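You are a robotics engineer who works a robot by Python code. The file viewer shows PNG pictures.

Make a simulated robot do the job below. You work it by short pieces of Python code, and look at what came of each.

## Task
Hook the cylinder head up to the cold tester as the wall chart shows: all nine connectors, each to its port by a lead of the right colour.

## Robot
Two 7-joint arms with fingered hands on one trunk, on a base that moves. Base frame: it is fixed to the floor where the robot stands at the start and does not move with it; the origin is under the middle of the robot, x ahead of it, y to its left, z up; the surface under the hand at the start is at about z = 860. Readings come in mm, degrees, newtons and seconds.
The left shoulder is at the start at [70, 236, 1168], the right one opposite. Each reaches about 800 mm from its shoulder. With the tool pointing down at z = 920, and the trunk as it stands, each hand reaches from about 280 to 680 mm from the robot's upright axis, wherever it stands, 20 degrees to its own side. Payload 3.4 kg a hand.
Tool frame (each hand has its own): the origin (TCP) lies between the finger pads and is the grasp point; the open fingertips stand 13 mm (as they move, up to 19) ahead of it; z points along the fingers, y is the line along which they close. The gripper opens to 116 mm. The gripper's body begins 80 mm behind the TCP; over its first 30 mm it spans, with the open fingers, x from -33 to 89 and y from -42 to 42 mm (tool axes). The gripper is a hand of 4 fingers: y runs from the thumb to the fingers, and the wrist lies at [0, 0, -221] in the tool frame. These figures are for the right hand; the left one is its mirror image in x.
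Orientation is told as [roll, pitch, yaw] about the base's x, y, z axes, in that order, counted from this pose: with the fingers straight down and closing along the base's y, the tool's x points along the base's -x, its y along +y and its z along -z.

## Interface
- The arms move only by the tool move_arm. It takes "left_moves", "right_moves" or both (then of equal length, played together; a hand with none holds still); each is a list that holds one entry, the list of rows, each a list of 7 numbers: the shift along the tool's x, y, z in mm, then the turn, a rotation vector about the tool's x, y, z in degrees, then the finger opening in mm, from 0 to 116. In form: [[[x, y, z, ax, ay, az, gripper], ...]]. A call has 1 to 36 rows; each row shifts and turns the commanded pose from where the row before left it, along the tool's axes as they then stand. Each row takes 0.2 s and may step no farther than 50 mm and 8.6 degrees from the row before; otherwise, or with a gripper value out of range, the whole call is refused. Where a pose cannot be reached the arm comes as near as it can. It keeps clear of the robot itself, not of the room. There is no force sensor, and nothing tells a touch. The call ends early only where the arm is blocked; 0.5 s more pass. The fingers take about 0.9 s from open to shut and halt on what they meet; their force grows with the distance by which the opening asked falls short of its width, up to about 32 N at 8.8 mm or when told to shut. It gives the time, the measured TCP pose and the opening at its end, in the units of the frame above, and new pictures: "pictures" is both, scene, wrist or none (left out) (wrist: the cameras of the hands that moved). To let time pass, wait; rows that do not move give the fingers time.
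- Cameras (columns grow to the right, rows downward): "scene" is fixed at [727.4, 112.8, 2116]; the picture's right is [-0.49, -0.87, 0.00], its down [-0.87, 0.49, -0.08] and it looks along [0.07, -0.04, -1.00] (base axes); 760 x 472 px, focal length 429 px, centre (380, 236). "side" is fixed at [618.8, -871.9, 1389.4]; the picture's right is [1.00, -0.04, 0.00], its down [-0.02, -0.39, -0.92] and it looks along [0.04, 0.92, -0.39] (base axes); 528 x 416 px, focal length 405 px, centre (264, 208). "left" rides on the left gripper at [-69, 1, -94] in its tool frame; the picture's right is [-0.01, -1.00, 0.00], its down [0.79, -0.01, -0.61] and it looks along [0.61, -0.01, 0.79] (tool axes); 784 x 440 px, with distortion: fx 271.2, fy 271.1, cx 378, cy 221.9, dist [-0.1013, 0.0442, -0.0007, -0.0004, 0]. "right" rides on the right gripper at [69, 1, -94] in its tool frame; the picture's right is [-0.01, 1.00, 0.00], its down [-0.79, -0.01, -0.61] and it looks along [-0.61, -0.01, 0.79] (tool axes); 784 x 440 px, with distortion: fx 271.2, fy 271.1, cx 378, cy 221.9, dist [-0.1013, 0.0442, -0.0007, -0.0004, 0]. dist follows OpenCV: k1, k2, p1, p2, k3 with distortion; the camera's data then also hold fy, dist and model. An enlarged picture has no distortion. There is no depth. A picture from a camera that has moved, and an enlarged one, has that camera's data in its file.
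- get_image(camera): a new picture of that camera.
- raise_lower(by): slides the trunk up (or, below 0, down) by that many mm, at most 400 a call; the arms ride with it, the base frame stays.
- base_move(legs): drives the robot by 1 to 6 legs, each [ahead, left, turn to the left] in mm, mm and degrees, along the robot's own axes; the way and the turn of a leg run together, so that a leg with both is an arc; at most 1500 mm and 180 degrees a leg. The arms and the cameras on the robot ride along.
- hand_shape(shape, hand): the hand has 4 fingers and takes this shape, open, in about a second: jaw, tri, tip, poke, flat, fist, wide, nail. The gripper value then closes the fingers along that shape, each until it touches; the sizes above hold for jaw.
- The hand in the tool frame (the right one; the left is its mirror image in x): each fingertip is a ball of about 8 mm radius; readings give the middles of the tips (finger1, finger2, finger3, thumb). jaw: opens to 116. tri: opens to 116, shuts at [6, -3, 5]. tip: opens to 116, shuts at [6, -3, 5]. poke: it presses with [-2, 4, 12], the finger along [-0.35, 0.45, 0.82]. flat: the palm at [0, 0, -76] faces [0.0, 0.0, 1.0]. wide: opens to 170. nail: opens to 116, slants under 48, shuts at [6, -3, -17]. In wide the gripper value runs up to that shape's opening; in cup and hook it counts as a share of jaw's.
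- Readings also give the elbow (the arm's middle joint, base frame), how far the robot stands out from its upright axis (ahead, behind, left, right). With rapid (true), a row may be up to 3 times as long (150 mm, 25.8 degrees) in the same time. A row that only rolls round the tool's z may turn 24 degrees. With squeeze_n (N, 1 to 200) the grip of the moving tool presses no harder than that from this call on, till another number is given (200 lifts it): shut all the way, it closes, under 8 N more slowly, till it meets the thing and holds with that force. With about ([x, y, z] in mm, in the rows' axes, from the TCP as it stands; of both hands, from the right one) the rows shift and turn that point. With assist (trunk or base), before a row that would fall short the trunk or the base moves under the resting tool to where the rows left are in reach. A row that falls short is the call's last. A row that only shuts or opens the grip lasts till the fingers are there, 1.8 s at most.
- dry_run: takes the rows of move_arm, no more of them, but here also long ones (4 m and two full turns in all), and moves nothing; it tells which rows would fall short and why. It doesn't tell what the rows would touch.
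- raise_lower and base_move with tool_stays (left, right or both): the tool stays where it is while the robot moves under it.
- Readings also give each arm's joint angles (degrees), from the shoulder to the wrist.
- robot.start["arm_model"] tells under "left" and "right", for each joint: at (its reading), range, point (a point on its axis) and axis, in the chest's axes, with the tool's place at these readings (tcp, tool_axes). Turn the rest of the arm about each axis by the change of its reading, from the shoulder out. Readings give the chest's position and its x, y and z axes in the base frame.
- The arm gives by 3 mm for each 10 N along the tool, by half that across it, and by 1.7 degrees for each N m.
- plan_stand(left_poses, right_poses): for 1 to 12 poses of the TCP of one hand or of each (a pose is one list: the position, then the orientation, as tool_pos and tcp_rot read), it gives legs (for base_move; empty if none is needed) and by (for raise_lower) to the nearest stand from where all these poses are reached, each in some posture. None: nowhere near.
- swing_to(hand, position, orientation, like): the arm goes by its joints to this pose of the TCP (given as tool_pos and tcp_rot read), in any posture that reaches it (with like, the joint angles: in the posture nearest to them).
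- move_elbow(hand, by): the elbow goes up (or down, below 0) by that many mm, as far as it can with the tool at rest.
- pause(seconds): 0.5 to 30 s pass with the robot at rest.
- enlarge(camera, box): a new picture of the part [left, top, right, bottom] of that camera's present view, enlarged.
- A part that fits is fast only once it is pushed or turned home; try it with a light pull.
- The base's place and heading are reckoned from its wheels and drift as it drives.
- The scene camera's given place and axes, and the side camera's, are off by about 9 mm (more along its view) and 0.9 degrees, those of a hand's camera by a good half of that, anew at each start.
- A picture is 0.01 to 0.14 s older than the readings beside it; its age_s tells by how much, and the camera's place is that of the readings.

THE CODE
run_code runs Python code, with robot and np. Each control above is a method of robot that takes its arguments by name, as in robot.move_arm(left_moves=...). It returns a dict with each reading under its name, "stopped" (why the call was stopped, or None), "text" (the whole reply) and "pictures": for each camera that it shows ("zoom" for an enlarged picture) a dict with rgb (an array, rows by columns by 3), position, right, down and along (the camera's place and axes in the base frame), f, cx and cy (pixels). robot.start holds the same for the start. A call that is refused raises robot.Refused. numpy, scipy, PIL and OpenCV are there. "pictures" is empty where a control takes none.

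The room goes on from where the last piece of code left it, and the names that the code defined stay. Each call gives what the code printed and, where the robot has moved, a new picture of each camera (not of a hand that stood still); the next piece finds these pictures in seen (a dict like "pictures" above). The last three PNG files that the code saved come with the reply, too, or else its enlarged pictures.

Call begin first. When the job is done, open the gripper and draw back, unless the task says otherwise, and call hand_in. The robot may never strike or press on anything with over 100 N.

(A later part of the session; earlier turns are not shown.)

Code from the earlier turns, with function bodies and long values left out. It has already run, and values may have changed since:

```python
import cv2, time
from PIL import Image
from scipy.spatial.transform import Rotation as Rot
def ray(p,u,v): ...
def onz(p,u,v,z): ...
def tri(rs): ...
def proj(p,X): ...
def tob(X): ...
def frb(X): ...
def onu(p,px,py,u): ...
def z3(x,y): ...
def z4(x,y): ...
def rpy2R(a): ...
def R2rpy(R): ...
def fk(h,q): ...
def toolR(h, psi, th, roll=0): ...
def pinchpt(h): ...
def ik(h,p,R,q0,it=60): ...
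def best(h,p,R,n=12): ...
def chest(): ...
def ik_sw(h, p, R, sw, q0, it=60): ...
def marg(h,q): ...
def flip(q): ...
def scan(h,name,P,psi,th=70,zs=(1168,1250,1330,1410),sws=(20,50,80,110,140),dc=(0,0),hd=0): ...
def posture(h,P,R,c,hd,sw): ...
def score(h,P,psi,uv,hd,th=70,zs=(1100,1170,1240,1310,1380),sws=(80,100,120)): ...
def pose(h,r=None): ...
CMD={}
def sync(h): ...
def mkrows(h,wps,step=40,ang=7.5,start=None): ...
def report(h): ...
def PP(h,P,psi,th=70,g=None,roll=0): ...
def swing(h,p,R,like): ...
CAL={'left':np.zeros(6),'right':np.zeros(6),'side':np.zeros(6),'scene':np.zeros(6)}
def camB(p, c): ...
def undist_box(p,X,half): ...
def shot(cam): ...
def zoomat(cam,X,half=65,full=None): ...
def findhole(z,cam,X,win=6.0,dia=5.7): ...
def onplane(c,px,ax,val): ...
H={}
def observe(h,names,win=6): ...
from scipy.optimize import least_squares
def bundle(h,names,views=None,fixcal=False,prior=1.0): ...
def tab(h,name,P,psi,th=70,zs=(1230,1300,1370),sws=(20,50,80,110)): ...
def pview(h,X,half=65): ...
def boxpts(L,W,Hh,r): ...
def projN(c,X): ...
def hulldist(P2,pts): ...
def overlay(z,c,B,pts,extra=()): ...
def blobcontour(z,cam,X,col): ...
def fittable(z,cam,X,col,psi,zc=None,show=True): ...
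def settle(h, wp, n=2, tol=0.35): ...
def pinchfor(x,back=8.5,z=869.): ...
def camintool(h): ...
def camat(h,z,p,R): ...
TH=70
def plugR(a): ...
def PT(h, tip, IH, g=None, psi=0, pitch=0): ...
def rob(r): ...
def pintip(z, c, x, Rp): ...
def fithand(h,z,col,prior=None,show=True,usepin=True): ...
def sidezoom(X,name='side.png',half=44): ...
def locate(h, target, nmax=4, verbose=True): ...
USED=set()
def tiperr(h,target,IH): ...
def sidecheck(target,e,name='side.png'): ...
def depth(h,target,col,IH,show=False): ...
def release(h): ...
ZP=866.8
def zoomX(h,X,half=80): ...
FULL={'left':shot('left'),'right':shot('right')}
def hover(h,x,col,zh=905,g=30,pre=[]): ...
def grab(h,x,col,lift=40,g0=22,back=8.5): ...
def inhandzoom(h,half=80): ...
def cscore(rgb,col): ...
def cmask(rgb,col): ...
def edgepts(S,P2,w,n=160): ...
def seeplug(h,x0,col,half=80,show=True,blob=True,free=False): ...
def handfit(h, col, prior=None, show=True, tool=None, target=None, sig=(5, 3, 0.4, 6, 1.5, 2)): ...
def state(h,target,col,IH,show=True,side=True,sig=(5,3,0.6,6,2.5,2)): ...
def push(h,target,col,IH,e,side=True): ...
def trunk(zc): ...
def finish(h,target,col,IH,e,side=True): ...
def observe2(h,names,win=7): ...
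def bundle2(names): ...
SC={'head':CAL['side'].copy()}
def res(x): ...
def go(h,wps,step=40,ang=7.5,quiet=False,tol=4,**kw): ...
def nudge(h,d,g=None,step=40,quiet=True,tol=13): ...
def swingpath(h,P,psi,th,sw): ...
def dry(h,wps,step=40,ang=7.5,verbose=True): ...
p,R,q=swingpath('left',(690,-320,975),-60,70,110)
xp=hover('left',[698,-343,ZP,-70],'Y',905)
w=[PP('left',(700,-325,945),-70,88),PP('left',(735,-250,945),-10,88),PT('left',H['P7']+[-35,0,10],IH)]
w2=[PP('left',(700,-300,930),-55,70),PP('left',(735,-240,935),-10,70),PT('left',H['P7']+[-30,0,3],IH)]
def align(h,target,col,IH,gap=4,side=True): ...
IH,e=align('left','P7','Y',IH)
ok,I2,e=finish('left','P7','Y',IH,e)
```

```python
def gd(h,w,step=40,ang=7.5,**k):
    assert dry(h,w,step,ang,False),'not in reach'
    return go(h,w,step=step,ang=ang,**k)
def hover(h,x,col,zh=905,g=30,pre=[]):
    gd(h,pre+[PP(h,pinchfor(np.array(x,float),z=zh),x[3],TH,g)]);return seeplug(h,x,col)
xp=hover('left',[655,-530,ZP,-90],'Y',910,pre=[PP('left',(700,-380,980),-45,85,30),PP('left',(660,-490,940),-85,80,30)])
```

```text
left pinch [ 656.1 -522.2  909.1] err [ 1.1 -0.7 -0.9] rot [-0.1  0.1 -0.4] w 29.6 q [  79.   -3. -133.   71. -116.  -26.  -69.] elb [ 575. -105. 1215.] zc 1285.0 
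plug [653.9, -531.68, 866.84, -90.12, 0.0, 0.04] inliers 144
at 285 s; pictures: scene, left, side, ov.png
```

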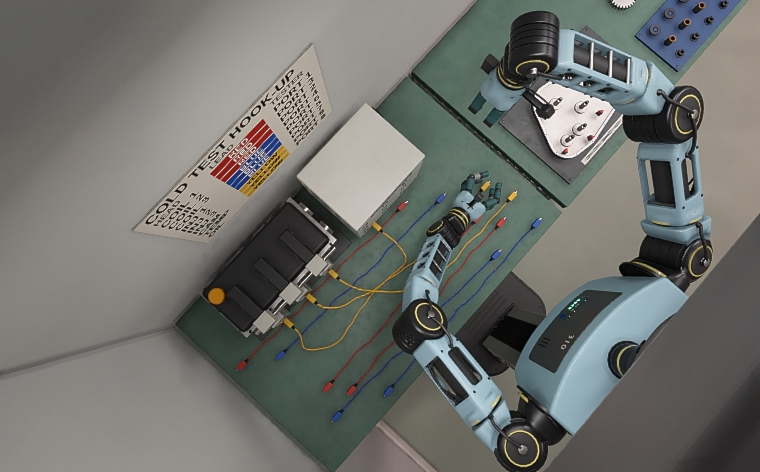

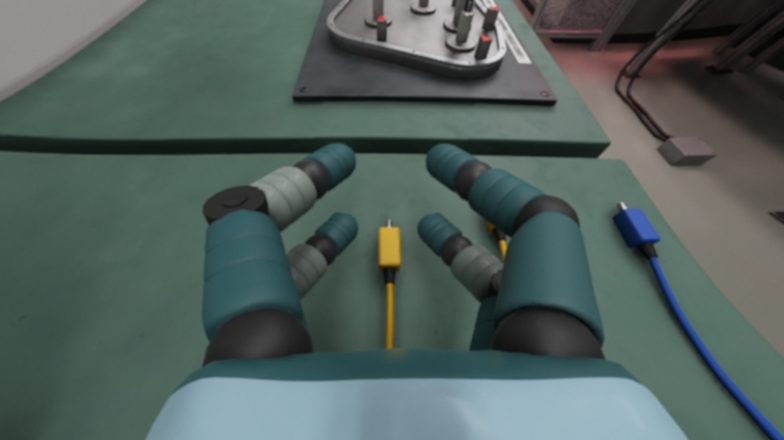

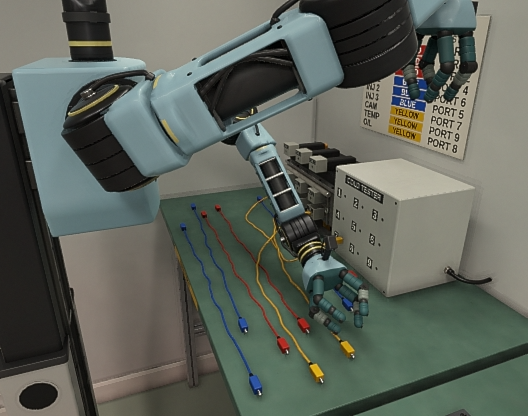

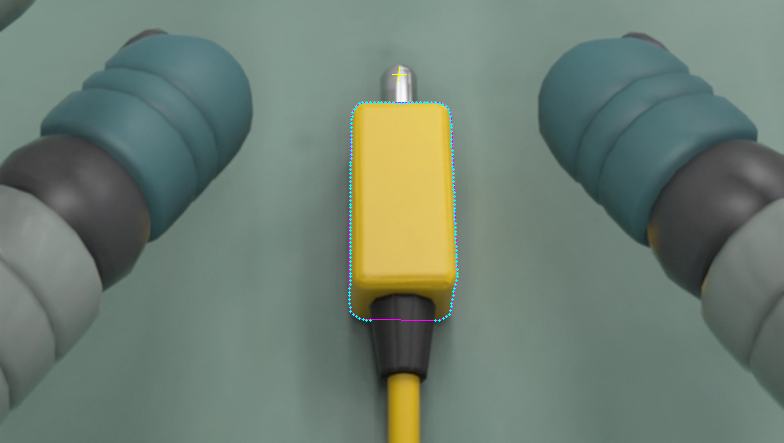

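```python
IH=grab('left',xp,'Y',lift=40)
gd('left',[PP('left',(670,-480,940),-75,88),PP('left',(735,-390,945),-10,88),PT('left',H['P9']+[-35,0,10],IH)],step=20,ang=5)
IH,e=align('left','P9','Y',IH)
```

```text
plug [654.32, -531.91, 866.77, -90.3, -0.01, 0.06] inliers 144
left pinch [ 655.3 -524.4  869.1] err [ 0.9 -1.   0.4] rot [ 0.1 -0.   0.2] w 22.6 q [  71.   -5. -132.   61. -125.  -28.  -64.] elb [ 560. -119. 1180.] zc 1284.9 
[[-18.2, 2.7, 0.5], [19.1, 12.1, 3.8], [19.4, -11.5, 4.4], [-19.2, -6.6, 1.5]]
inhand [8.19, 0.89, -2.28, -0.74, 0.16, -0.2] tip [32.19, 0.58, -2.21] cost 7.3 [108]
left pinch [ 754.1 -372.4  926.8] err [0.4 0.5 0.4] rot [ 0.1 -0.5 -0.4] w 11.1 q [  45.    5.  -94.   86.  -26.  -84. -173.] elb [ 504.  -79. 1087.] zc 1284.3 
inhand [7.55, 0.88, -0.88, 0.62, 1.11, 0.57] tip [31.55, 1.14, -0.42] cost 22.6 [97, 51]
   tip-hole [-35.19, 2.43, 12.97] yaw 1.1 pitch 1.4 lag [-0.3 -2.  -0.9]
inhand [7.31, 0.89, -0.7, 0.74, 1.91, 0.5] tip [31.29, 1.2, 0.1] cost 31.3 [97, 51]
   tip-hole [-10.55, 2.28, 1.45] yaw 0.2 pitch 0.9 lag [-0.6 -2.1 -0.9]
inhand [7.32, 0.93, -0.74, 0.56, 1.62, 0.63] tip [31.31, 1.16, -0.06] cost 26.8 [96, 51]
   tip-hole [-3.81, 0.21, 0.11] yaw 0.0 pitch 0.6 lag [-0.8 -2.3 -1. ]
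left pinch [ 784.4 -374.8  913.5] err [-0.3  0.1 -0.3] rot [ 0.4 -0.1  0.2] w 11.1 q [  53.    2. -100.   78.  -17.  -79. -167.] elb [ 527.  -90. 1114.] zc 1284.6
at 307 s; pictures: scene, left, side, ov.png
```

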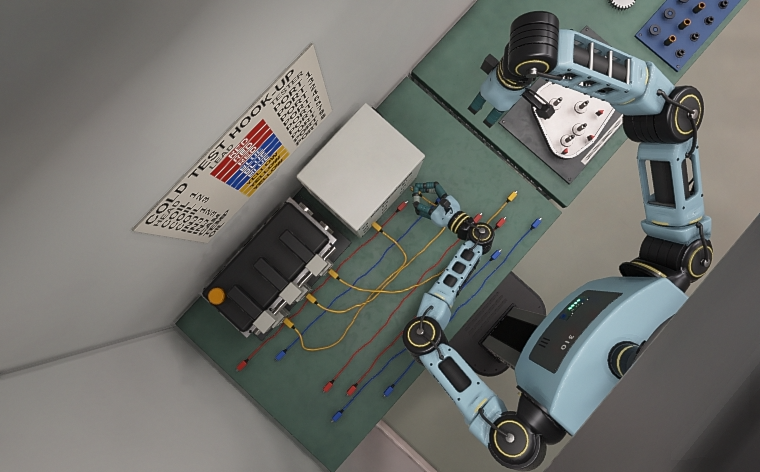

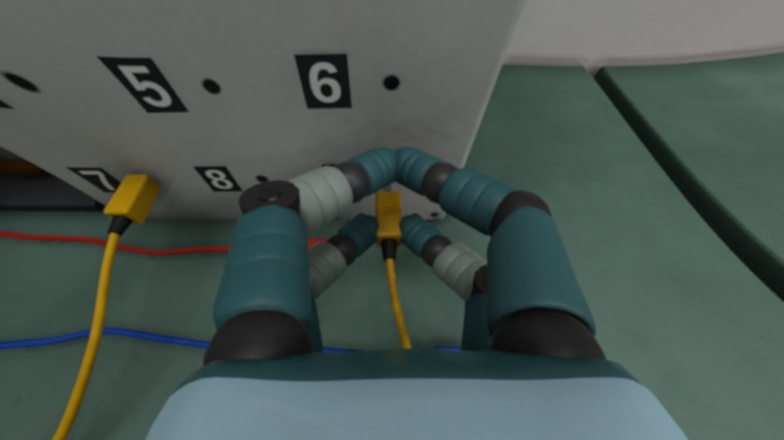

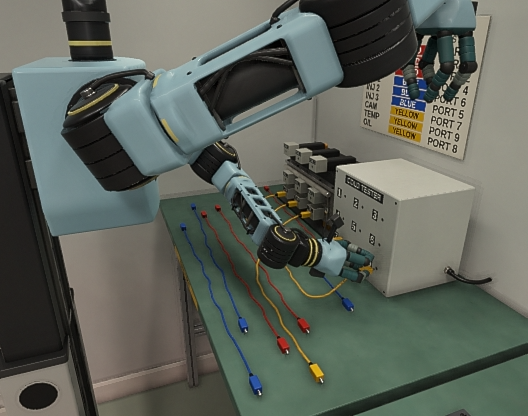

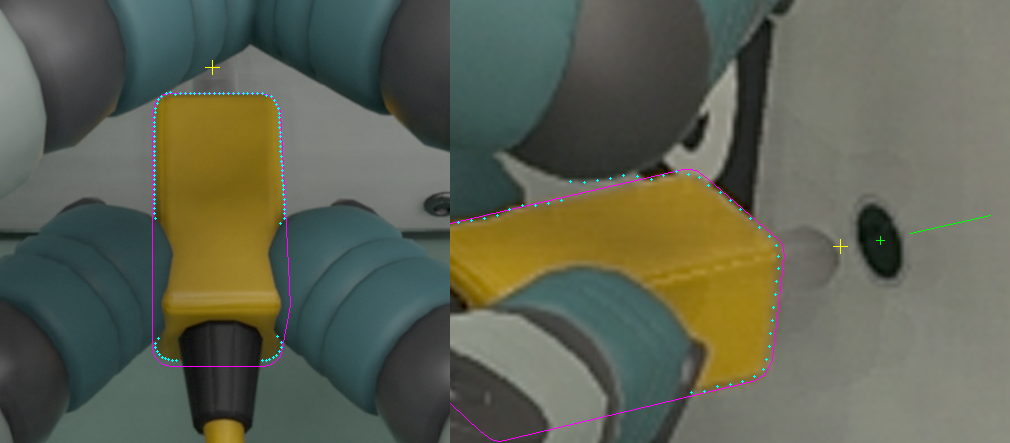

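```python
nudge('left',[0,0,0.3]);ok,I2,e=finish('left','P9','Y',IH,e)
if ok: xp=hover('left',[575,-560,ZP,-90],'Y',910,pre=[PP('left',(680,-420,980),-45,85,30),PP('left',(590,-520,940),-85,80,30)])
```

```text
inhand [7.08, 0.92, -0.88, 1.22, 0.63, 0.21] tip [31.08, 1.43, -0.61] cost 25.0 [96, 50]
   tip-hole [2.32, 0.07, 0.23] yaw 0.7 pitch -0.3 lag [ 0.1 -2.  -1.4]
inhand [6.93, 0.9, -0.91, 1.77, 0.78, -0.14] tip [30.92, 1.64, -0.59] cost 21.4 [98, 50]
   tip-hole [4.21, -1.08, 0.68] yaw 1.3 pitch -0.5 lag [ 4.  -0.7 -1.7]
inhand [6.26, 1.01, -0.91, 1.83, 0.15, -0.11] tip [30.25, 1.78, -0.84] cost 25.4 [100, 49]
   tip-hole [6.54, -0.17, 0.21] yaw 1.3 pitch -1.3 lag [ 4.9 -1.5 -1.4]
inhand [5.33, 1.18, 0.52, 0.98, 2.86, 0.49] tip [29.29, 1.59, 1.72] cost 39.8 [87, 49]
   tip-hole [9.29, -1.83, 1.73] yaw 0.5 pitch 1.4 lag [ 3.7 -0.  -0.2]
OFF AXIS
at 321 s; pictures: scene, left, side, ov.png
```

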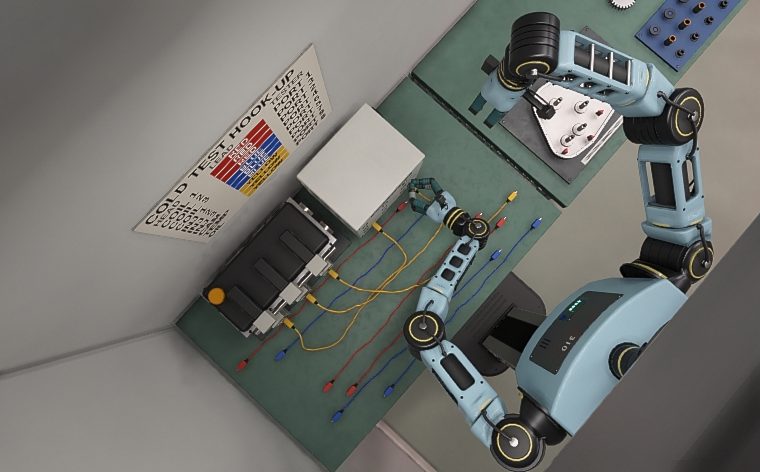

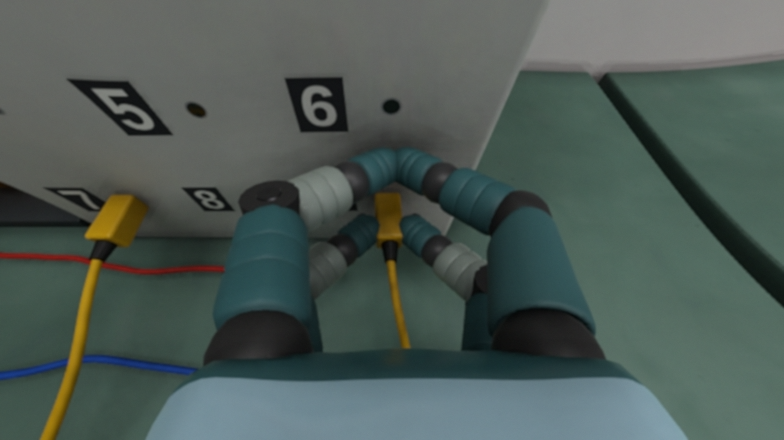

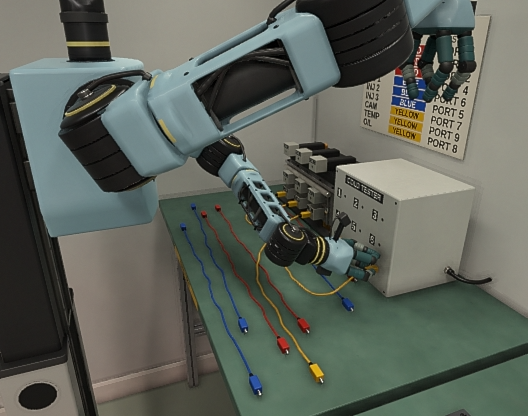

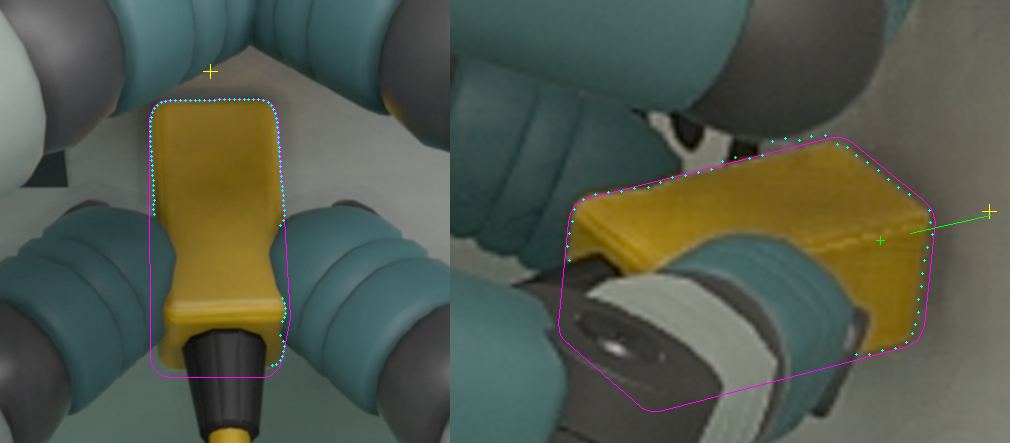

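```python
full=shot('left');ims=[]
for n in ['P6','P5','P4','P8','P3','P2']:
    z=zoomat('left',H[n],65,full)
    if z is None: print(n,'out');continue
    px=findhole(z,'left',H[n],4);c=camat('left',z,*pose('left'));pc=proj(c,H[n]);print(n,px,pc,z['f'])
    im=z['rgb'].copy();cv2.drawMarker(im,tuple(int(a) for a in pc),(255,0,255),0,12,1)
    if px is not None: cv2.drawMarker(im,tuple(int(a) for a in px),(0,255,0),0,12,1)
    ims.append(cv2.resize(im,(523,295)))
Image.fromarray(np.concatenate(ims,0)).save('m.png')
locate('left','P9');report('left')
```

```text
P6 [446.  251.7] [408.9 225.2] 1544.5
P5 None [418.7 220. ] 1499.2
P4 out
P8 None [422.1 222. ] 1531.6
P3 out
P2 out
locate ['P6'] [0.91, 0.54, 1.19, -0.01, 0.01, 0.0] cost 3.8
left pinch [ 799.7 -375.6  913.7] err [-4.7 -0.5 -1. ] rot [0.1 0.4 0.1] w 11.2 q [  59.    0. -106.   75.  -10.  -77. -162.] elb [ 543.  -98. 1137.] zc 1284.1
at 325 s; pictures: m.png
```

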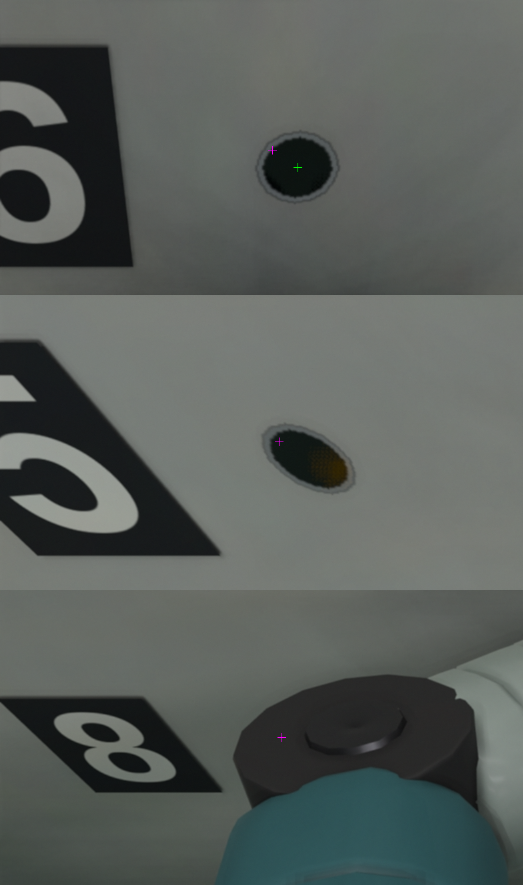

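```python
import inspect
def findhole(z,cam,X,win=6.0,dia=5.7,c=None):
    c=c or camB(z,CAL[cam]);pc=proj(c,X);s=c['f']/((np.array(X)-c['position'])@c['along'])
    g=cv2.GaussianBlur(z['rgb'].astype(np.float32).min(2),(0,0),1.0)
    w=int((win+dia)*s);x0,y0=max(int(pc[0])-w,0),max(int(pc[1])-w,0);sub=g[y0:max(int(pc[1])+w,0),x0:max(int(pc[0])+w,0)]
    if sub.size==0: return None
    th=(np.percentile(sub,75)*1.1+sub.min()*0.9)/2
    n,lab,st,cen=cv2.connectedComponentsWithStats((sub<th).astype(np.uint8))
    a=np.array([proj(c,np.array(X)+dia/2*np.array([0,np.cos(t),np.sin(t)])) for t in np.linspace(0,6.283,24)],np.float32);A=cv2.contourArea(a)
    bst=None
    for i in range(1,n):
        x,y,ww,hh,ar=st[i]
        if x==0 or y==0 or x+ww==sub.shape[1] or y+hh==sub.shape[0] or not(0.75*A<ar<1.4*A): continue
        cnt=cv2.findContours((lab==i).astype(np.uint8),0,1)[0][0]
        if cv2.contourArea(cnt)<0.92*cv2.contourArea(cv2.convexHull(cnt)): continue
        d=np.linalg.norm(cen[i]+[x0,y0]-pc)
        if d<win*s and (bst is None or d<bst[0]): bst=(d,cen[i]+[x0,y0]+0.5,ar/A)
    return None if bst is None else bst[1]
LAB={}   # label templates: name -> (centre, half size, image)
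SCL=5
def rectify(z,c,X,hv,hz):
    vv,zz_=np.meshgrid(np.arange(hv,-hv-1e-6,-1/SCL),np.arange(hz,-hz-1e-6,-1/SCL))
    P=np.stack([np.full_like(vv,X[0]),X[1]+vv,X[2]+zz_],-1).reshape(-1,3);uv=(projN(c,P)-0.5).reshape(*vv.shape,2).astype(np.float32)
    return cv2.remap(cv2.GaussianBlur(z['rgb'].astype(np.float32).mean(2),(0,0),1.0),uv[...,0],uv[...,1],cv2.INTER_LINEAR,borderValue=0)
def findlabel(z,c,n):
    X,(hv,hz),T=LAB[n];I=rectify(z,c,X,hv+6,hz+6);m=cv2.matchTemplate(I,T,cv2.TM_CCOEFF_NORMED);j,i=np.unravel_index(m.argmax(),m.shape)
    if m.max()<0.88 or not(0<i<m.shape[1]-1 and 0<j<m.shape[0]-1): return None
    sub=lambda a,b,c_:0.5*(a-c_)/(a-2*b+c_)
    di=i+sub(*m[j,i-1:i+2])-6*SCL;dj=j+sub(*m[j-1:j+2,i])-6*SCL
    return proj(c,X+[0,-di/SCL,-dj/SCL])
def locate(h,target,nmax=4,verbose=True):
    pm,Rm=pose(h);obs=[];c0=camat(h,FULL[h],pm,Rm);grp=lambda n:n.lstrip('L')[0]=='P'
    cand=[(n,H[n]) for n in H if n not in USED]+[(n,LAB[n][0]) for n in LAB]
    for n,X in sorted(cand,key=lambda a:np.linalg.norm(a[1]-H[target])):
        if np.linalg.norm(X-H[target])>200 or grp(n)!=grp(target): continue
        b=undist_box(c0,X,65 if n in H else 110)
        if b is None: continue
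        z=robot.enlarge(camera=h,box=b)['pictures']['zoom'];c=camat(h,z,pm,Rm)
        px=findhole(z,h,X,5.5,c=c) if n in H else findlabel(z,c,n)
        if px is not None: obs.append((n,X,z,px))
        if len(obs)>=nmax+len(LAB)//6: break
    P0=pm+Rm@pinchpt(h);Rc=Rot.from_matrix(np.array([Rm,CMD[h][1]])).mean().as_matrix()
    def ps(x):
        R=Rot.from_rotvec(np.radians(x[3:])).as_matrix()@Rc;return P0+x[:3]-R@pinchpt(h),R
    def res(x,sg):
        p,R=ps(x);out=[]
        for n,X,z,px in obs:
            c=camat(h,z,p,R);out+=list(rob((proj(c,X)-px)/c['f']*((X-c['position'])@c['along'])/sg)*sg/0.15)
        return np.r_[out,x[:3]/2.0,x[3:]/0.2]
    so=least_squares(res,np.zeros(6),args=(3.,));so=least_squares(res,so.x,args=(0.2,))
    if verbose or len(obs)<2 or so.cost>6: print('locate',[o[0] for o in obs],so.x.round(2).tolist(),'cost',round(so.cost,1))
    return ps(so.x)
locate('left','P9')
I2,e=state('left','P9','Y',IH)
nudge('left',[1.5,0,0]);I2,e=state('left','P9','Y',IH)
nudge('left',[-8.8,0,-0.4],step=2);I2,e=state('left','P9','Y',IH)
```

```text
locate ['P6', 'P5'] [0.95, 2.38, 1.3, 0.03, 0.01, -0.03] cost 1.1
inhand [6.43, 0.92, -0.68, 1.85, 1.65, -0.17] tip [30.41, 1.7, 0.01] cost 26.2 [98, 47]
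   tip-hole [10.38, 0.05, 0.18] yaw 1.3 pitch 0.3 lag [ 3.8 -1.9 -0.3]
inhand [6.29, 0.97, -0.67, 1.89, 2.07, -0.17] tip [30.26, 1.76, 0.19] cost 26.4 [97, 47]
   tip-hole [10.39, 0.03, 0.34] yaw 1.2 pitch 0.8 lag [ 5.1 -1.8 -0.2]
inhand [7.39, 0.92, -0.84, 1.77, 1.5, -0.14] tip [31.37, 1.66, -0.21] cost 20.3 [97, 46]
   tip-hole [10.12, 0.05, 0.26] yaw 1.2 pitch 0.5 lag [-2.2 -1.9 -0.8]
at 336 s; pictures: scene, side, ov.png
```

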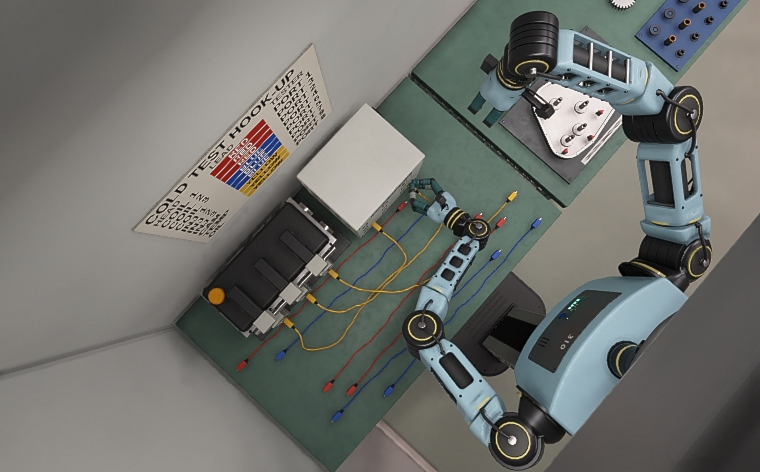

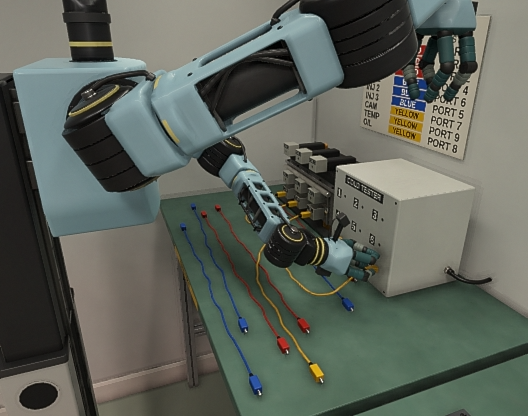

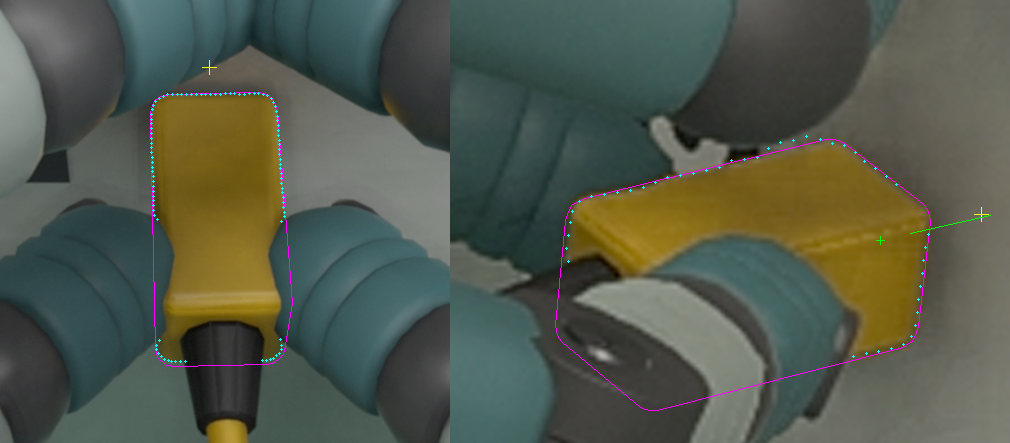

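```python
release('left');USED.add('P9')
def keeplabels(h,target,items):
    p,R=locate(h,target,6);out=[]
    for n,X,hv,hz in items:
        c0=camat(h,FULL[h],p,R);z=robot.enlarge(camera=h,box=undist_box(c0,X,100))['pictures']['zoom'];T=rectify(z,camat(h,z,p,R),X,hv,hz);out.append((n,X,(hv,hz),T))
    return out
def showlabels(out):
    hh=max(o[3].shape[0] for o in out);Image.fromarray(np.concatenate([np.pad(o[3],((0,hh-o[3].shape[0]),(0,4))) for o in out],1).clip(0,255).astype(np.uint8)).save('m.png')
gd('left',[PP('left',(745,-285,1025),0,72,116)])
out=keeplabels('left','P2',[('LP%d'%i,H['P%d'%i]+[0,26,0],14,16) for i in range(1,7)])
showlabels(out)
for n,X,hs,T in out: LAB[n]=(X,hs,T)
locate('left','P2',6)
xp=hover('left',[575,-560,ZP,-90],'Y',910,pre=[PP('left',(680,-420,980),-45,85,30),PP('left',(590,-520,940),-85,80,30)])
```

```text
left pinch [ 742.5 -374.3  974.5] err [0.2 0.9 0.2] rot [ 0.  -0.1  0. ] w 25.5 q [  70.    2. -111.   96.   -0.  -93. -159.] elb [ 565.  -90. 1182.] zc 1284.4 
left pinch [ 744.6 -286.6 1025. ] err [-0.4 -1.6 -0. ] rot [ 0.1  0.1 -0.1] w 115.5 q [  78.   21. -113.  117.   -2.  -96. -159.] elb [ 571.   -4. 1220.] zc 1284.4 
locate ['P2', 'P1', 'P3', 'P6'] [0.99, 1.33, 0.22, 0.09, 0.1, -0.14] cost 1.2
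locate ['P2', 'LP2', 'LP3', 'LP5', 'P1', 'P3', 'LP6'] [1.0, 1.29, 0.19, 0.09, 0.08, -0.12] cost 1.0
left pinch [ 576.  -551.7  909.7] err [ 0.9 -0.2 -0.3] rot [-0. -0. -0.] w 28.8 q [  75.   -3. -128.   83.  -86.  -19. -106.] elb [ 567. -107. 1198.] zc 1286.0 
plug [574.54, -562.79, 866.84, -90.83, 0.01, -0.01] inliers 144
at 346 s; pictures: scene, left, side, m.png, ov.png
```

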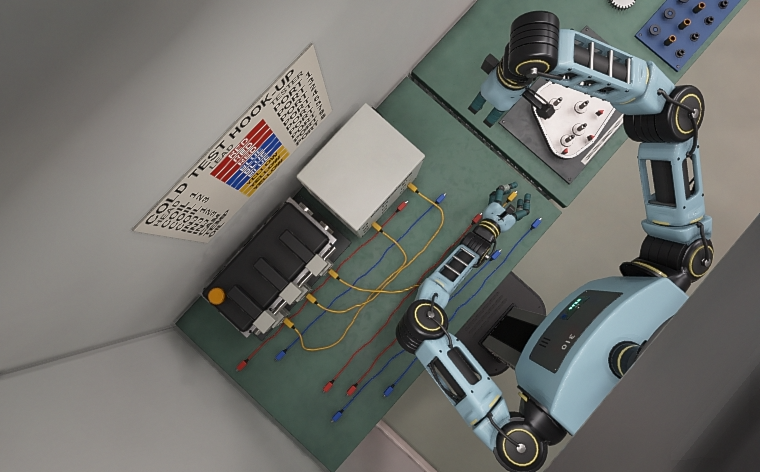

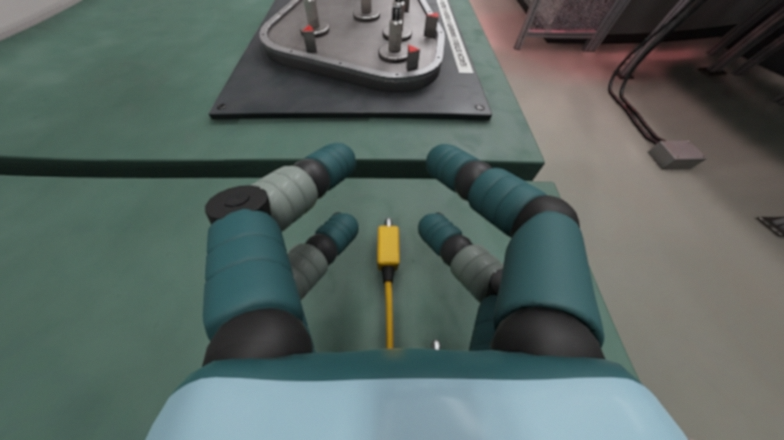

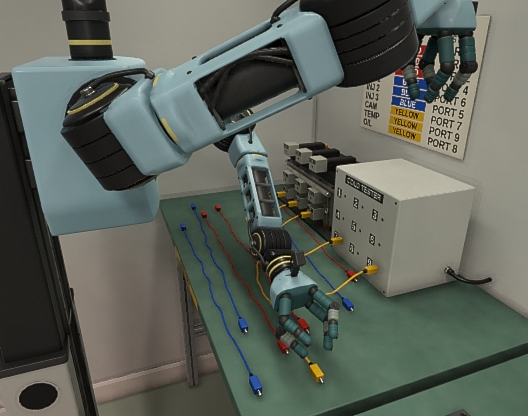

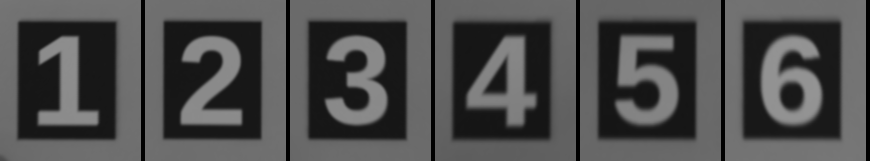

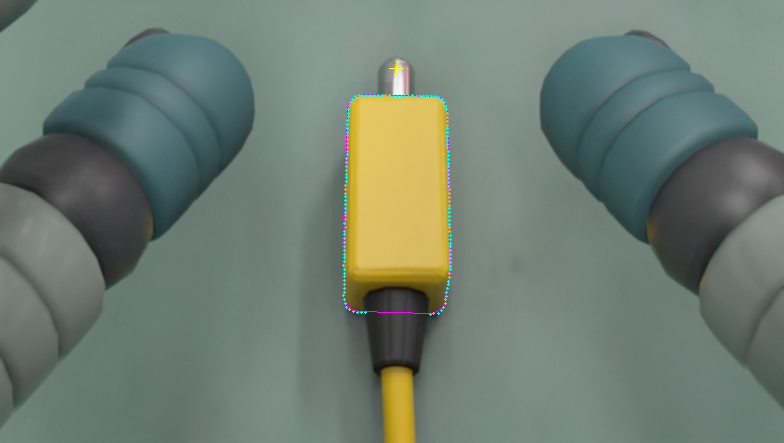

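```python
IH=grab('left',xp,'Y',lift=40)
gd('left',[PP('left',(620,-490,945),-75,88),PP('left',(725,-320,950),-10,88),PT('left',H['P8']+[-35,0,10],IH)],step=20,ang=5)
IH,e=align('left','P8','Y',IH)
```

```text
plug [575.34, -563.05, 866.73, -90.66, -0.09, 0.05] inliers 119
left pinch [ 576.  -553.5  868.7] err [0.5 1.  0. ] rot [ 0.2  0.  -0.3] w 21.8 q [  69.   -6. -130.   74. -101.  -21.  -93.] elb [ 554. -122. 1170.] zc 1284.8 
[[-18.9, 4.5, 1.3], [19.2, 12.6, 4.3], [18.8, -11.9, 3.8], [-19.3, -7.4, 2.5]]
inhand [8.19, 0.95, -2.0, -0.78, 1.12, -0.5] tip [32.18, 0.62, -1.53] cost 11.0 [122]
left pinch [ 754.  -299.   926.8] err [ 0.3 -0.2  0.2] rot [ 0.1 -0.2  0.2] w 9.3 q [  50.   19.  -99.   99.  -22.  -85. -169.] elb [ 516.  -12. 1111.] zc 1285.4 
inhand [7.31, 1.15, -0.31, 0.19, 1.3, 0.96] tip [31.3, 1.23, 0.24] cost 27.8 [115, 51]
   tip-hole [-35.15, 1.97, 12.89] yaw 1.1 pitch 0.3 lag [-0.7 -1.3 -1. ]
inhand [7.26, 1.11, -0.26, 0.49, 1.03, 0.76] tip [31.26, 1.31, 0.17] cost 29.1 [113, 51]
   tip-hole [-10.64, 1.04, 1.33] yaw 0.3 pitch -0.1 lag [-0.3 -0.9 -1.3]
inhand [7.41, 1.1, -0.49, 0.56, 1.3, 0.71] tip [31.4, 1.33, 0.05] cost 24.1 [116, 50]
   tip-hole [-3.54, 0.38, -0.31] yaw 0.3 pitch 0.2 lag [-0.7 -1.3 -1. ]
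left pinch [ 785.5 -300.   913.8] err [ 0.3 -0.   0.1] rot [ 0.1 -0.3 -0. ] w 9.3 q [  57.   17. -104.   92.  -16.  -79. -163.] elb [ 533.  -21. 1134.] zc 1285.1
at 357 s; pictures: scene, left, side, ov.png
```

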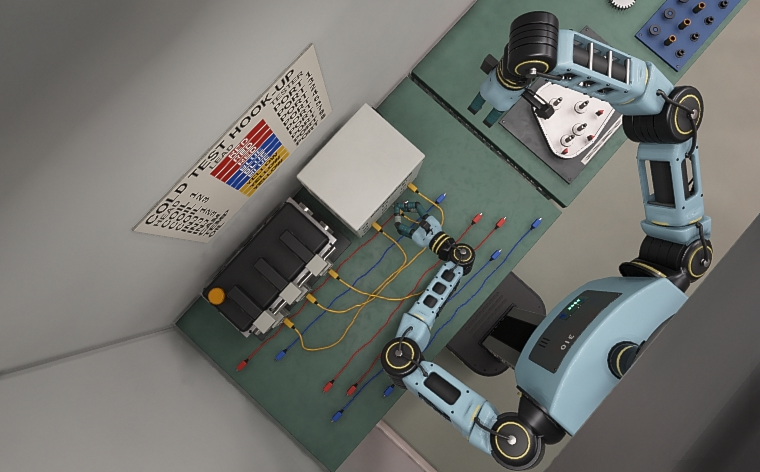

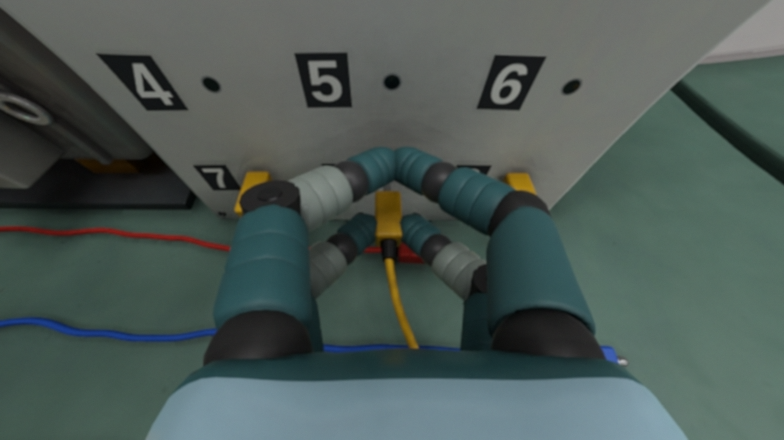

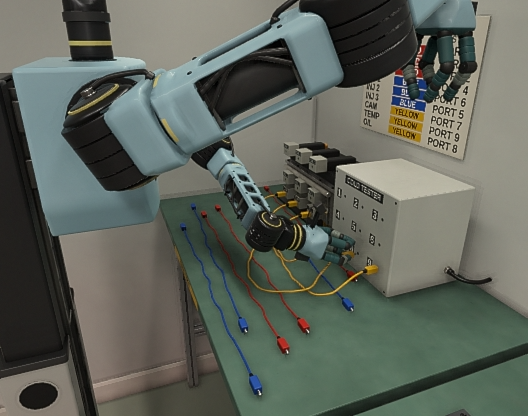

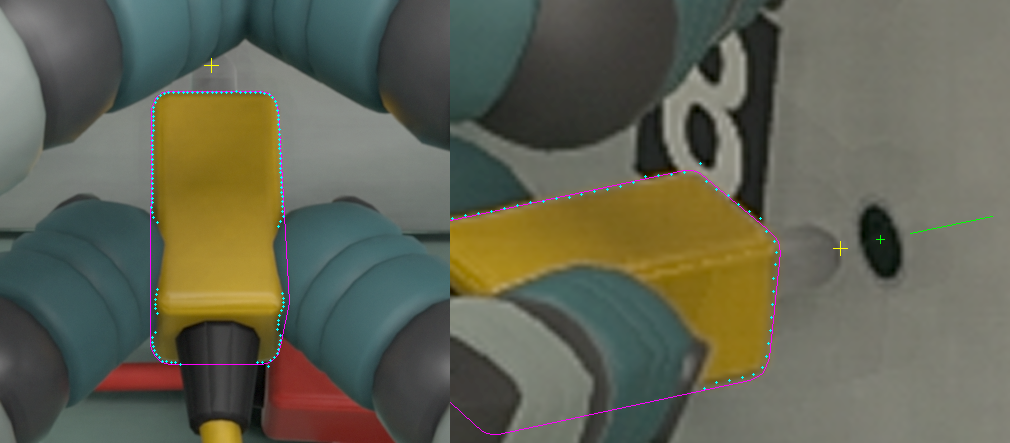

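```python
ok,I2,e=finish('left','P8','Y',IH,e)
if ok:
    gd('left',[PP('left',(720,-200,1030),0,72,60),PP('left',(735,45,1050),0,72,116)])
    out=keeplabels('left','C2',[('L'+n,H[n]+[0,0,16],17.5,8) for n in ['C1','C2','C3','I1','I2','I3']]);showlabels(out)
    robot.enlarge(camera='scene',box=[230,170,550,420])
```

```text
inhand [6.83, 1.19, -0.24, 0.22, 0.54, 0.97] tip [30.83, 1.28, -0.02] cost 30.3 [115, 50]
   tip-hole [2.3, 0.04, -0.14] yaw -0.0 pitch -0.7 lag [-0.1 -1.3 -1. ]
inhand [6.49, 1.26, -0.43, 0.94, 0.09, 0.56] tip [30.48, 1.65, -0.39] cost 29.4 [116, 50]
   tip-hole [5.08, -0.05, -0.11] yaw 0.7 pitch -1.2 lag [ 2.8 -0.8 -1.1]
inhand [6.12, 1.25, -0.29, 1.09, -0.75, 0.46] tip [30.11, 1.7, -0.61] cost 30.7 [119, 50]
   tip-hole [6.56, -0.06, -0.33] yaw 0.9 pitch -2.2 lag [ 4.9 -0.7 -1. ]
inhand [6.35, 1.26, -0.32, 1.08, -0.46, 0.47] tip [30.34, 1.71, -0.51] cost 29.3 [119, 47]
   tip-hole [10.29, -0.0, -0.46] yaw 0.8 pitch -1.8 lag [ 3.9 -0.8 -0.6]
inhand [7.18, 1.24, -0.12, 0.37, 1.14, 0.9] tip [31.18, 1.39, 0.36] cost 27.4 [114, 48]
   tip-hole [10.2, 0.07, -0.4] yaw 0.2 pitch -0.0 lag [-2.7 -1.1 -0.1]
HOME
left pinch [ 741.1 -299.5  974.5] err [-1.   0.8  0.3] rot [ 0.1 -0.2 -0.1] w 26.7 q [  70.   18. -112.  109.   -6.  -92. -159.] elb [ 561.  -15. 1180.] zc 1284.1 
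left pinch [ 734.5   46.2 1050.3] err [-0.6  1.2  0.3] rot [-0.1 -0.2  0.1] w 114.6 q [  88.   98. -121.  133.  -25.  -38. -164.] elb [ 298.  198. 1271.] zc 1284.0 
locate ['C2', 'C3', 'C1', 'I2', 'I3', 'I1'] [0.35, -0.74, -1.86, -0.09, 0.01, 0.04] cost 0.7
at 369 s; pictures: scene, left, side, ov.png, m.png
```

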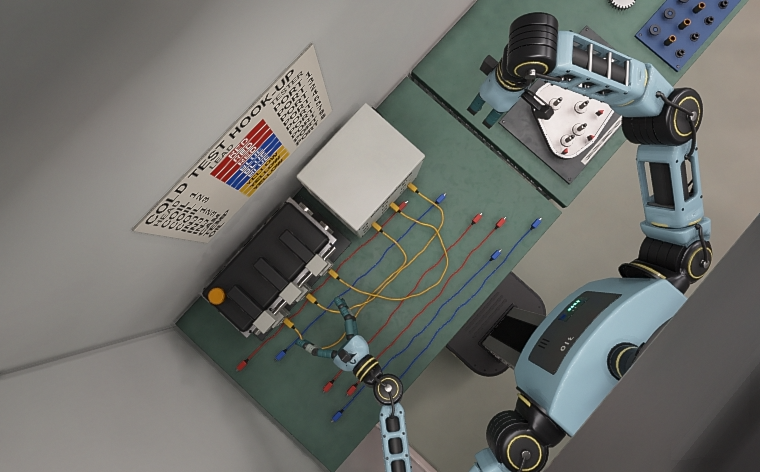

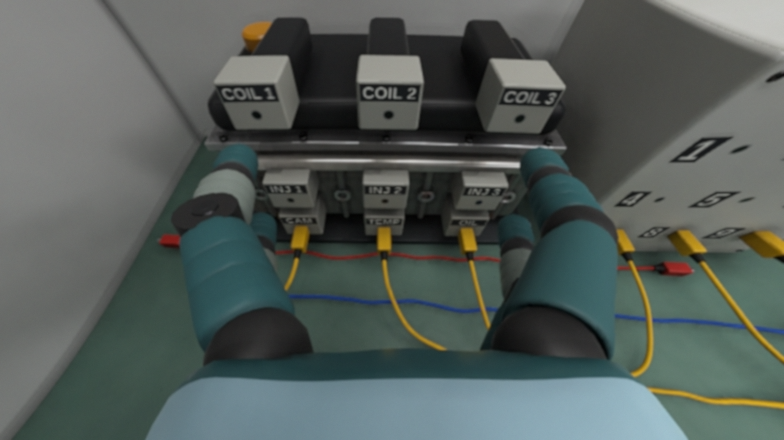

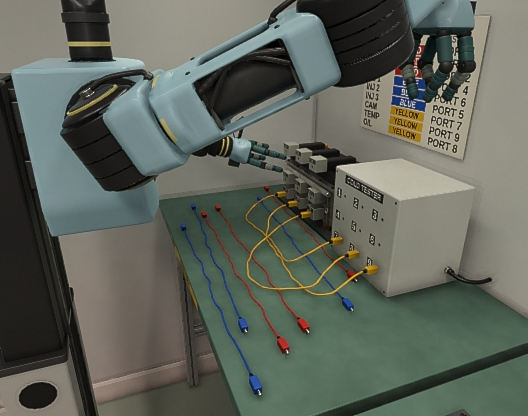

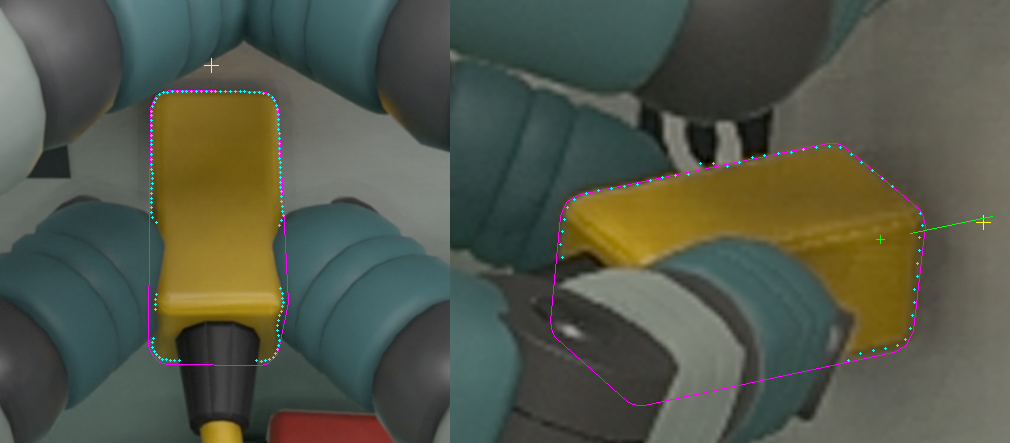

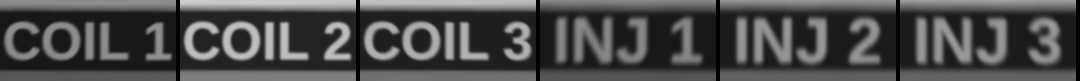

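```python
for n,X,hs,T in out: LAB[n]=(X,hs,T)
locate('left','C2',6)
# side camera over the whole head
zs=sidezoom(H['I2']+[0,0,25],None,60);obs=[]
CAL['side']=SC['head']
for n in ['C1','C2','C3','I1','I2','I3']:
    z=zoomat('side',H[n],44);px=findhole(z,'side',H[n],4);print(n,None if px is None else (px-proj(camB(z,SC['head']),H[n])).round(1))
    if px is not None: obs.append((n,z,px))
def res(x): return np.r_[np.ravel([(proj(camB(z,x),H[n])-px)/0.3 for n,z,px in obs]),(x-SC['head'])/[5,5,5,.3,.3,.3]]
so=least_squares(res,SC['head'],loss='soft_l1');print(so.x,so.cost,so.fun.round(1));SC['head']=so.x
nudge('left',[-40,0,0],30)
trunk(1385)
xp=hover('left',[528,250,ZP,90],'B',910,pre=[PP('left',(660,130,1020),40,70),PP('left',(550,230,950),80,70)])
```

```text
locate ['C2', 'LC2', 'LI2', 'C3', 'C1', 'LC3', 'LC1', 'I2'] [0.35, -0.73, -1.85, -0.1, 0.02, 0.04] cost 0.7
C1 None
C2 [-0.1  0.2]
C3 None
I1 [0.1 0.3]
I2 None
I3 [-0.   0.2]
[ 1.5  3.  11.9  0.3 -0.4  0.1] 0.019696560458710932 [ 0.1  0.  -0.1 -0.  -0.  -0.   0.1 -0.  -0.   0.  -0.1  0.1]
left pinch [ 694.4   45.  1146.9] err [-0.7  0.1 -0.8] rot [-0.1 -0.2  0. ] w 29.0 q [  78.  105. -116.  140.  -33.  -38. -160.] elb [ 263.  199. 1380.] zc 1382.1 
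right pinch [ 791.1 -512.8 1405. ] err [ 1.5  1.  -1.4] rot [0. 0. 0.] w 13.9 q [117.  30. -87.  63. -75. 115. 127.] elb [ 536. -653. 1497.] zc 1382.1 
left pinch [527.3 243.4 908.9] err [-0.8  1.8 -1.1] rot [ 0.3 -0.1  0. ] w 28.7 q [  47.   60. -113.   91.   20.  -99. -108.] elb [ 418.  153. 1266.] zc 1382.1 
plug [530.96, 243.15, 866.87, 86.51, 0.01, -0.04] inliers 144
at 376 s; pictures: scene, right, left, side, ov.png
```

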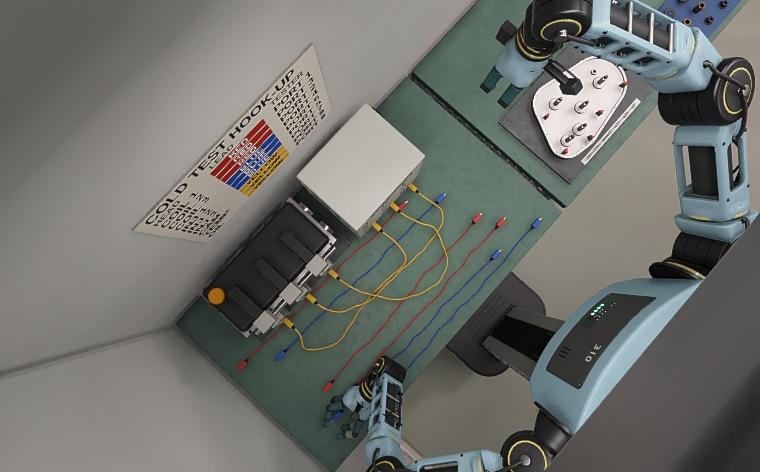

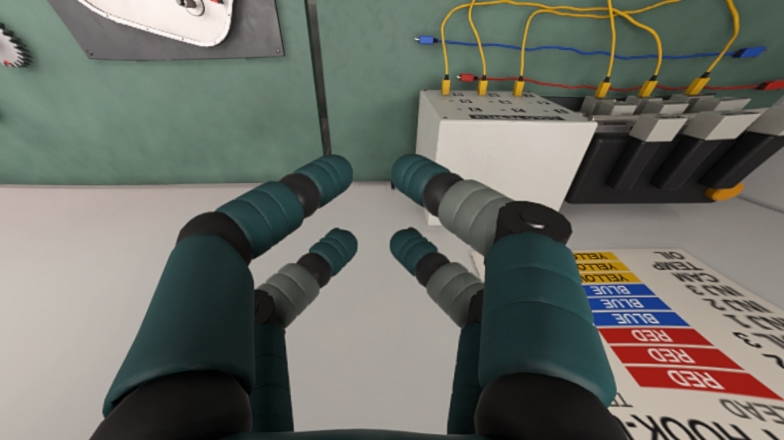

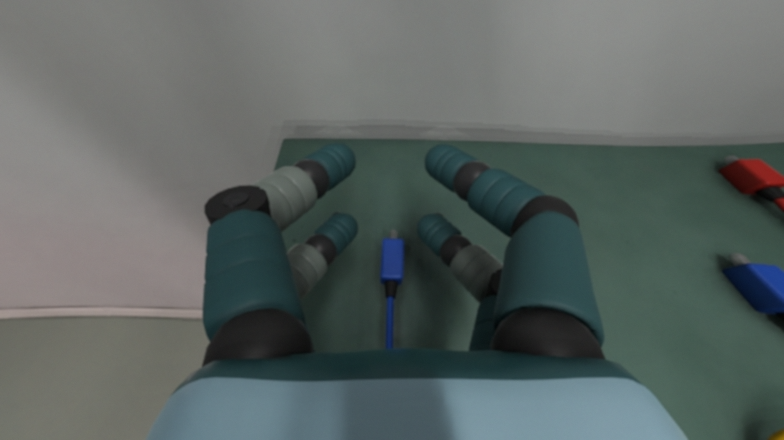

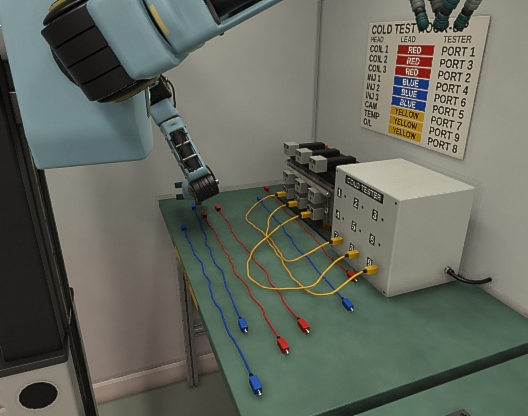

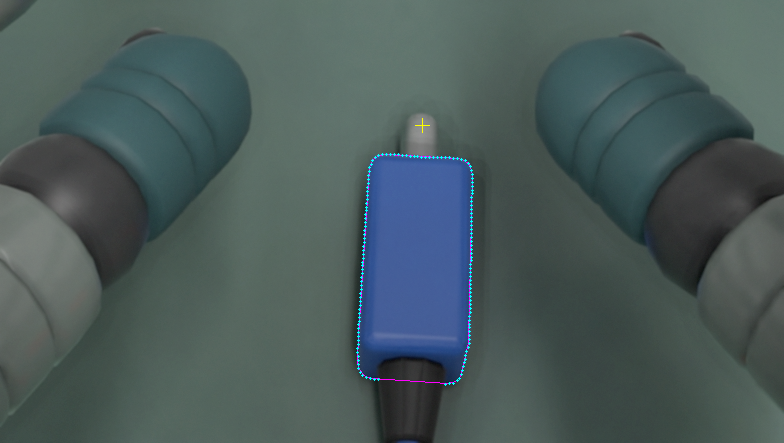

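```python
IH=grab('left',xp,'B',lift=45)
gd('left',[PP('left',(610,170,960),55,70),PP('left',(720,60,980),5,70),PT('left',H['I2']+[-35,0,5],IH)],step=25,ang=6)
IH,e=align('left','I2','B',IH)
```

```text
plug [530.41, 243.82, 866.86, 86.34, 0.04, -0.08] inliers 134
left pinch [530.  236.2 867.8] err [-0.   0.8 -0.9] rot [ 0.2 -0.4  0.3] w 22.7 q [  42.   53. -114.   81.   18.  -94. -106.] elb [ 424.  135. 1239.] zc 1381.9 
[[-19.0, 2.7, 0.7], [18.8, 11.9, 3.8], [19.3, -11.8, 5.5], [-19.3, -7.5, 1.9]]
inhand [7.75, 1.17, -1.91, 0.06, 1.25, 0.08] tip [31.75, 1.19, -1.39] cost 13.6 [144]
left pinch [755.   44.9 970.5] err [0.3 0.4 0.4] rot [ 0.1 -0.4  0.2] w 9.9 q [  63.   68. -122.  102.  -48.  -50. -131.] elb [ 417.  172. 1312.] zc 1381.5 
inhand [6.96, 1.28, -0.29, -0.48, 0.88, -0.25] tip [30.96, 1.07, 0.08] cost 26.8 [135, 46]
   tip-hole [-35.56, 0.45, 6.21] yaw -0.4 pitch -0.2 lag [-0.1 -0.5  0.4]
inhand [6.91, 1.29, -0.29, -0.14, 1.42, 0.55] tip [30.91, 1.24, 0.3] cost 24.4 [134, 46]
   tip-hole [-10.82, 0.31, -0.14] yaw 0.5 pitch 0.5 lag [-0.3 -0.1  0.3]
inhand [6.79, 1.31, -0.19, -0.38, 1.73, 0.48] tip [30.78, 1.15, 0.53] cost 26.3 [133, 45]
   tip-hole [-4.29, -0.0, 0.09] yaw 0.2 pitch 0.8 lag [-0.1 -0.2  0.6]
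left pinch [786.2  43.9 963.8] err [ 0.1 -0.   0.2] rot [0.1 0.1 0.2] w 9.9 q [  64.   63. -120.   96.  -45.  -48. -130.] elb [ 435.  160. 1304.] zc 1381.5
at 387 s; pictures: scene, left, side, ov.png
```

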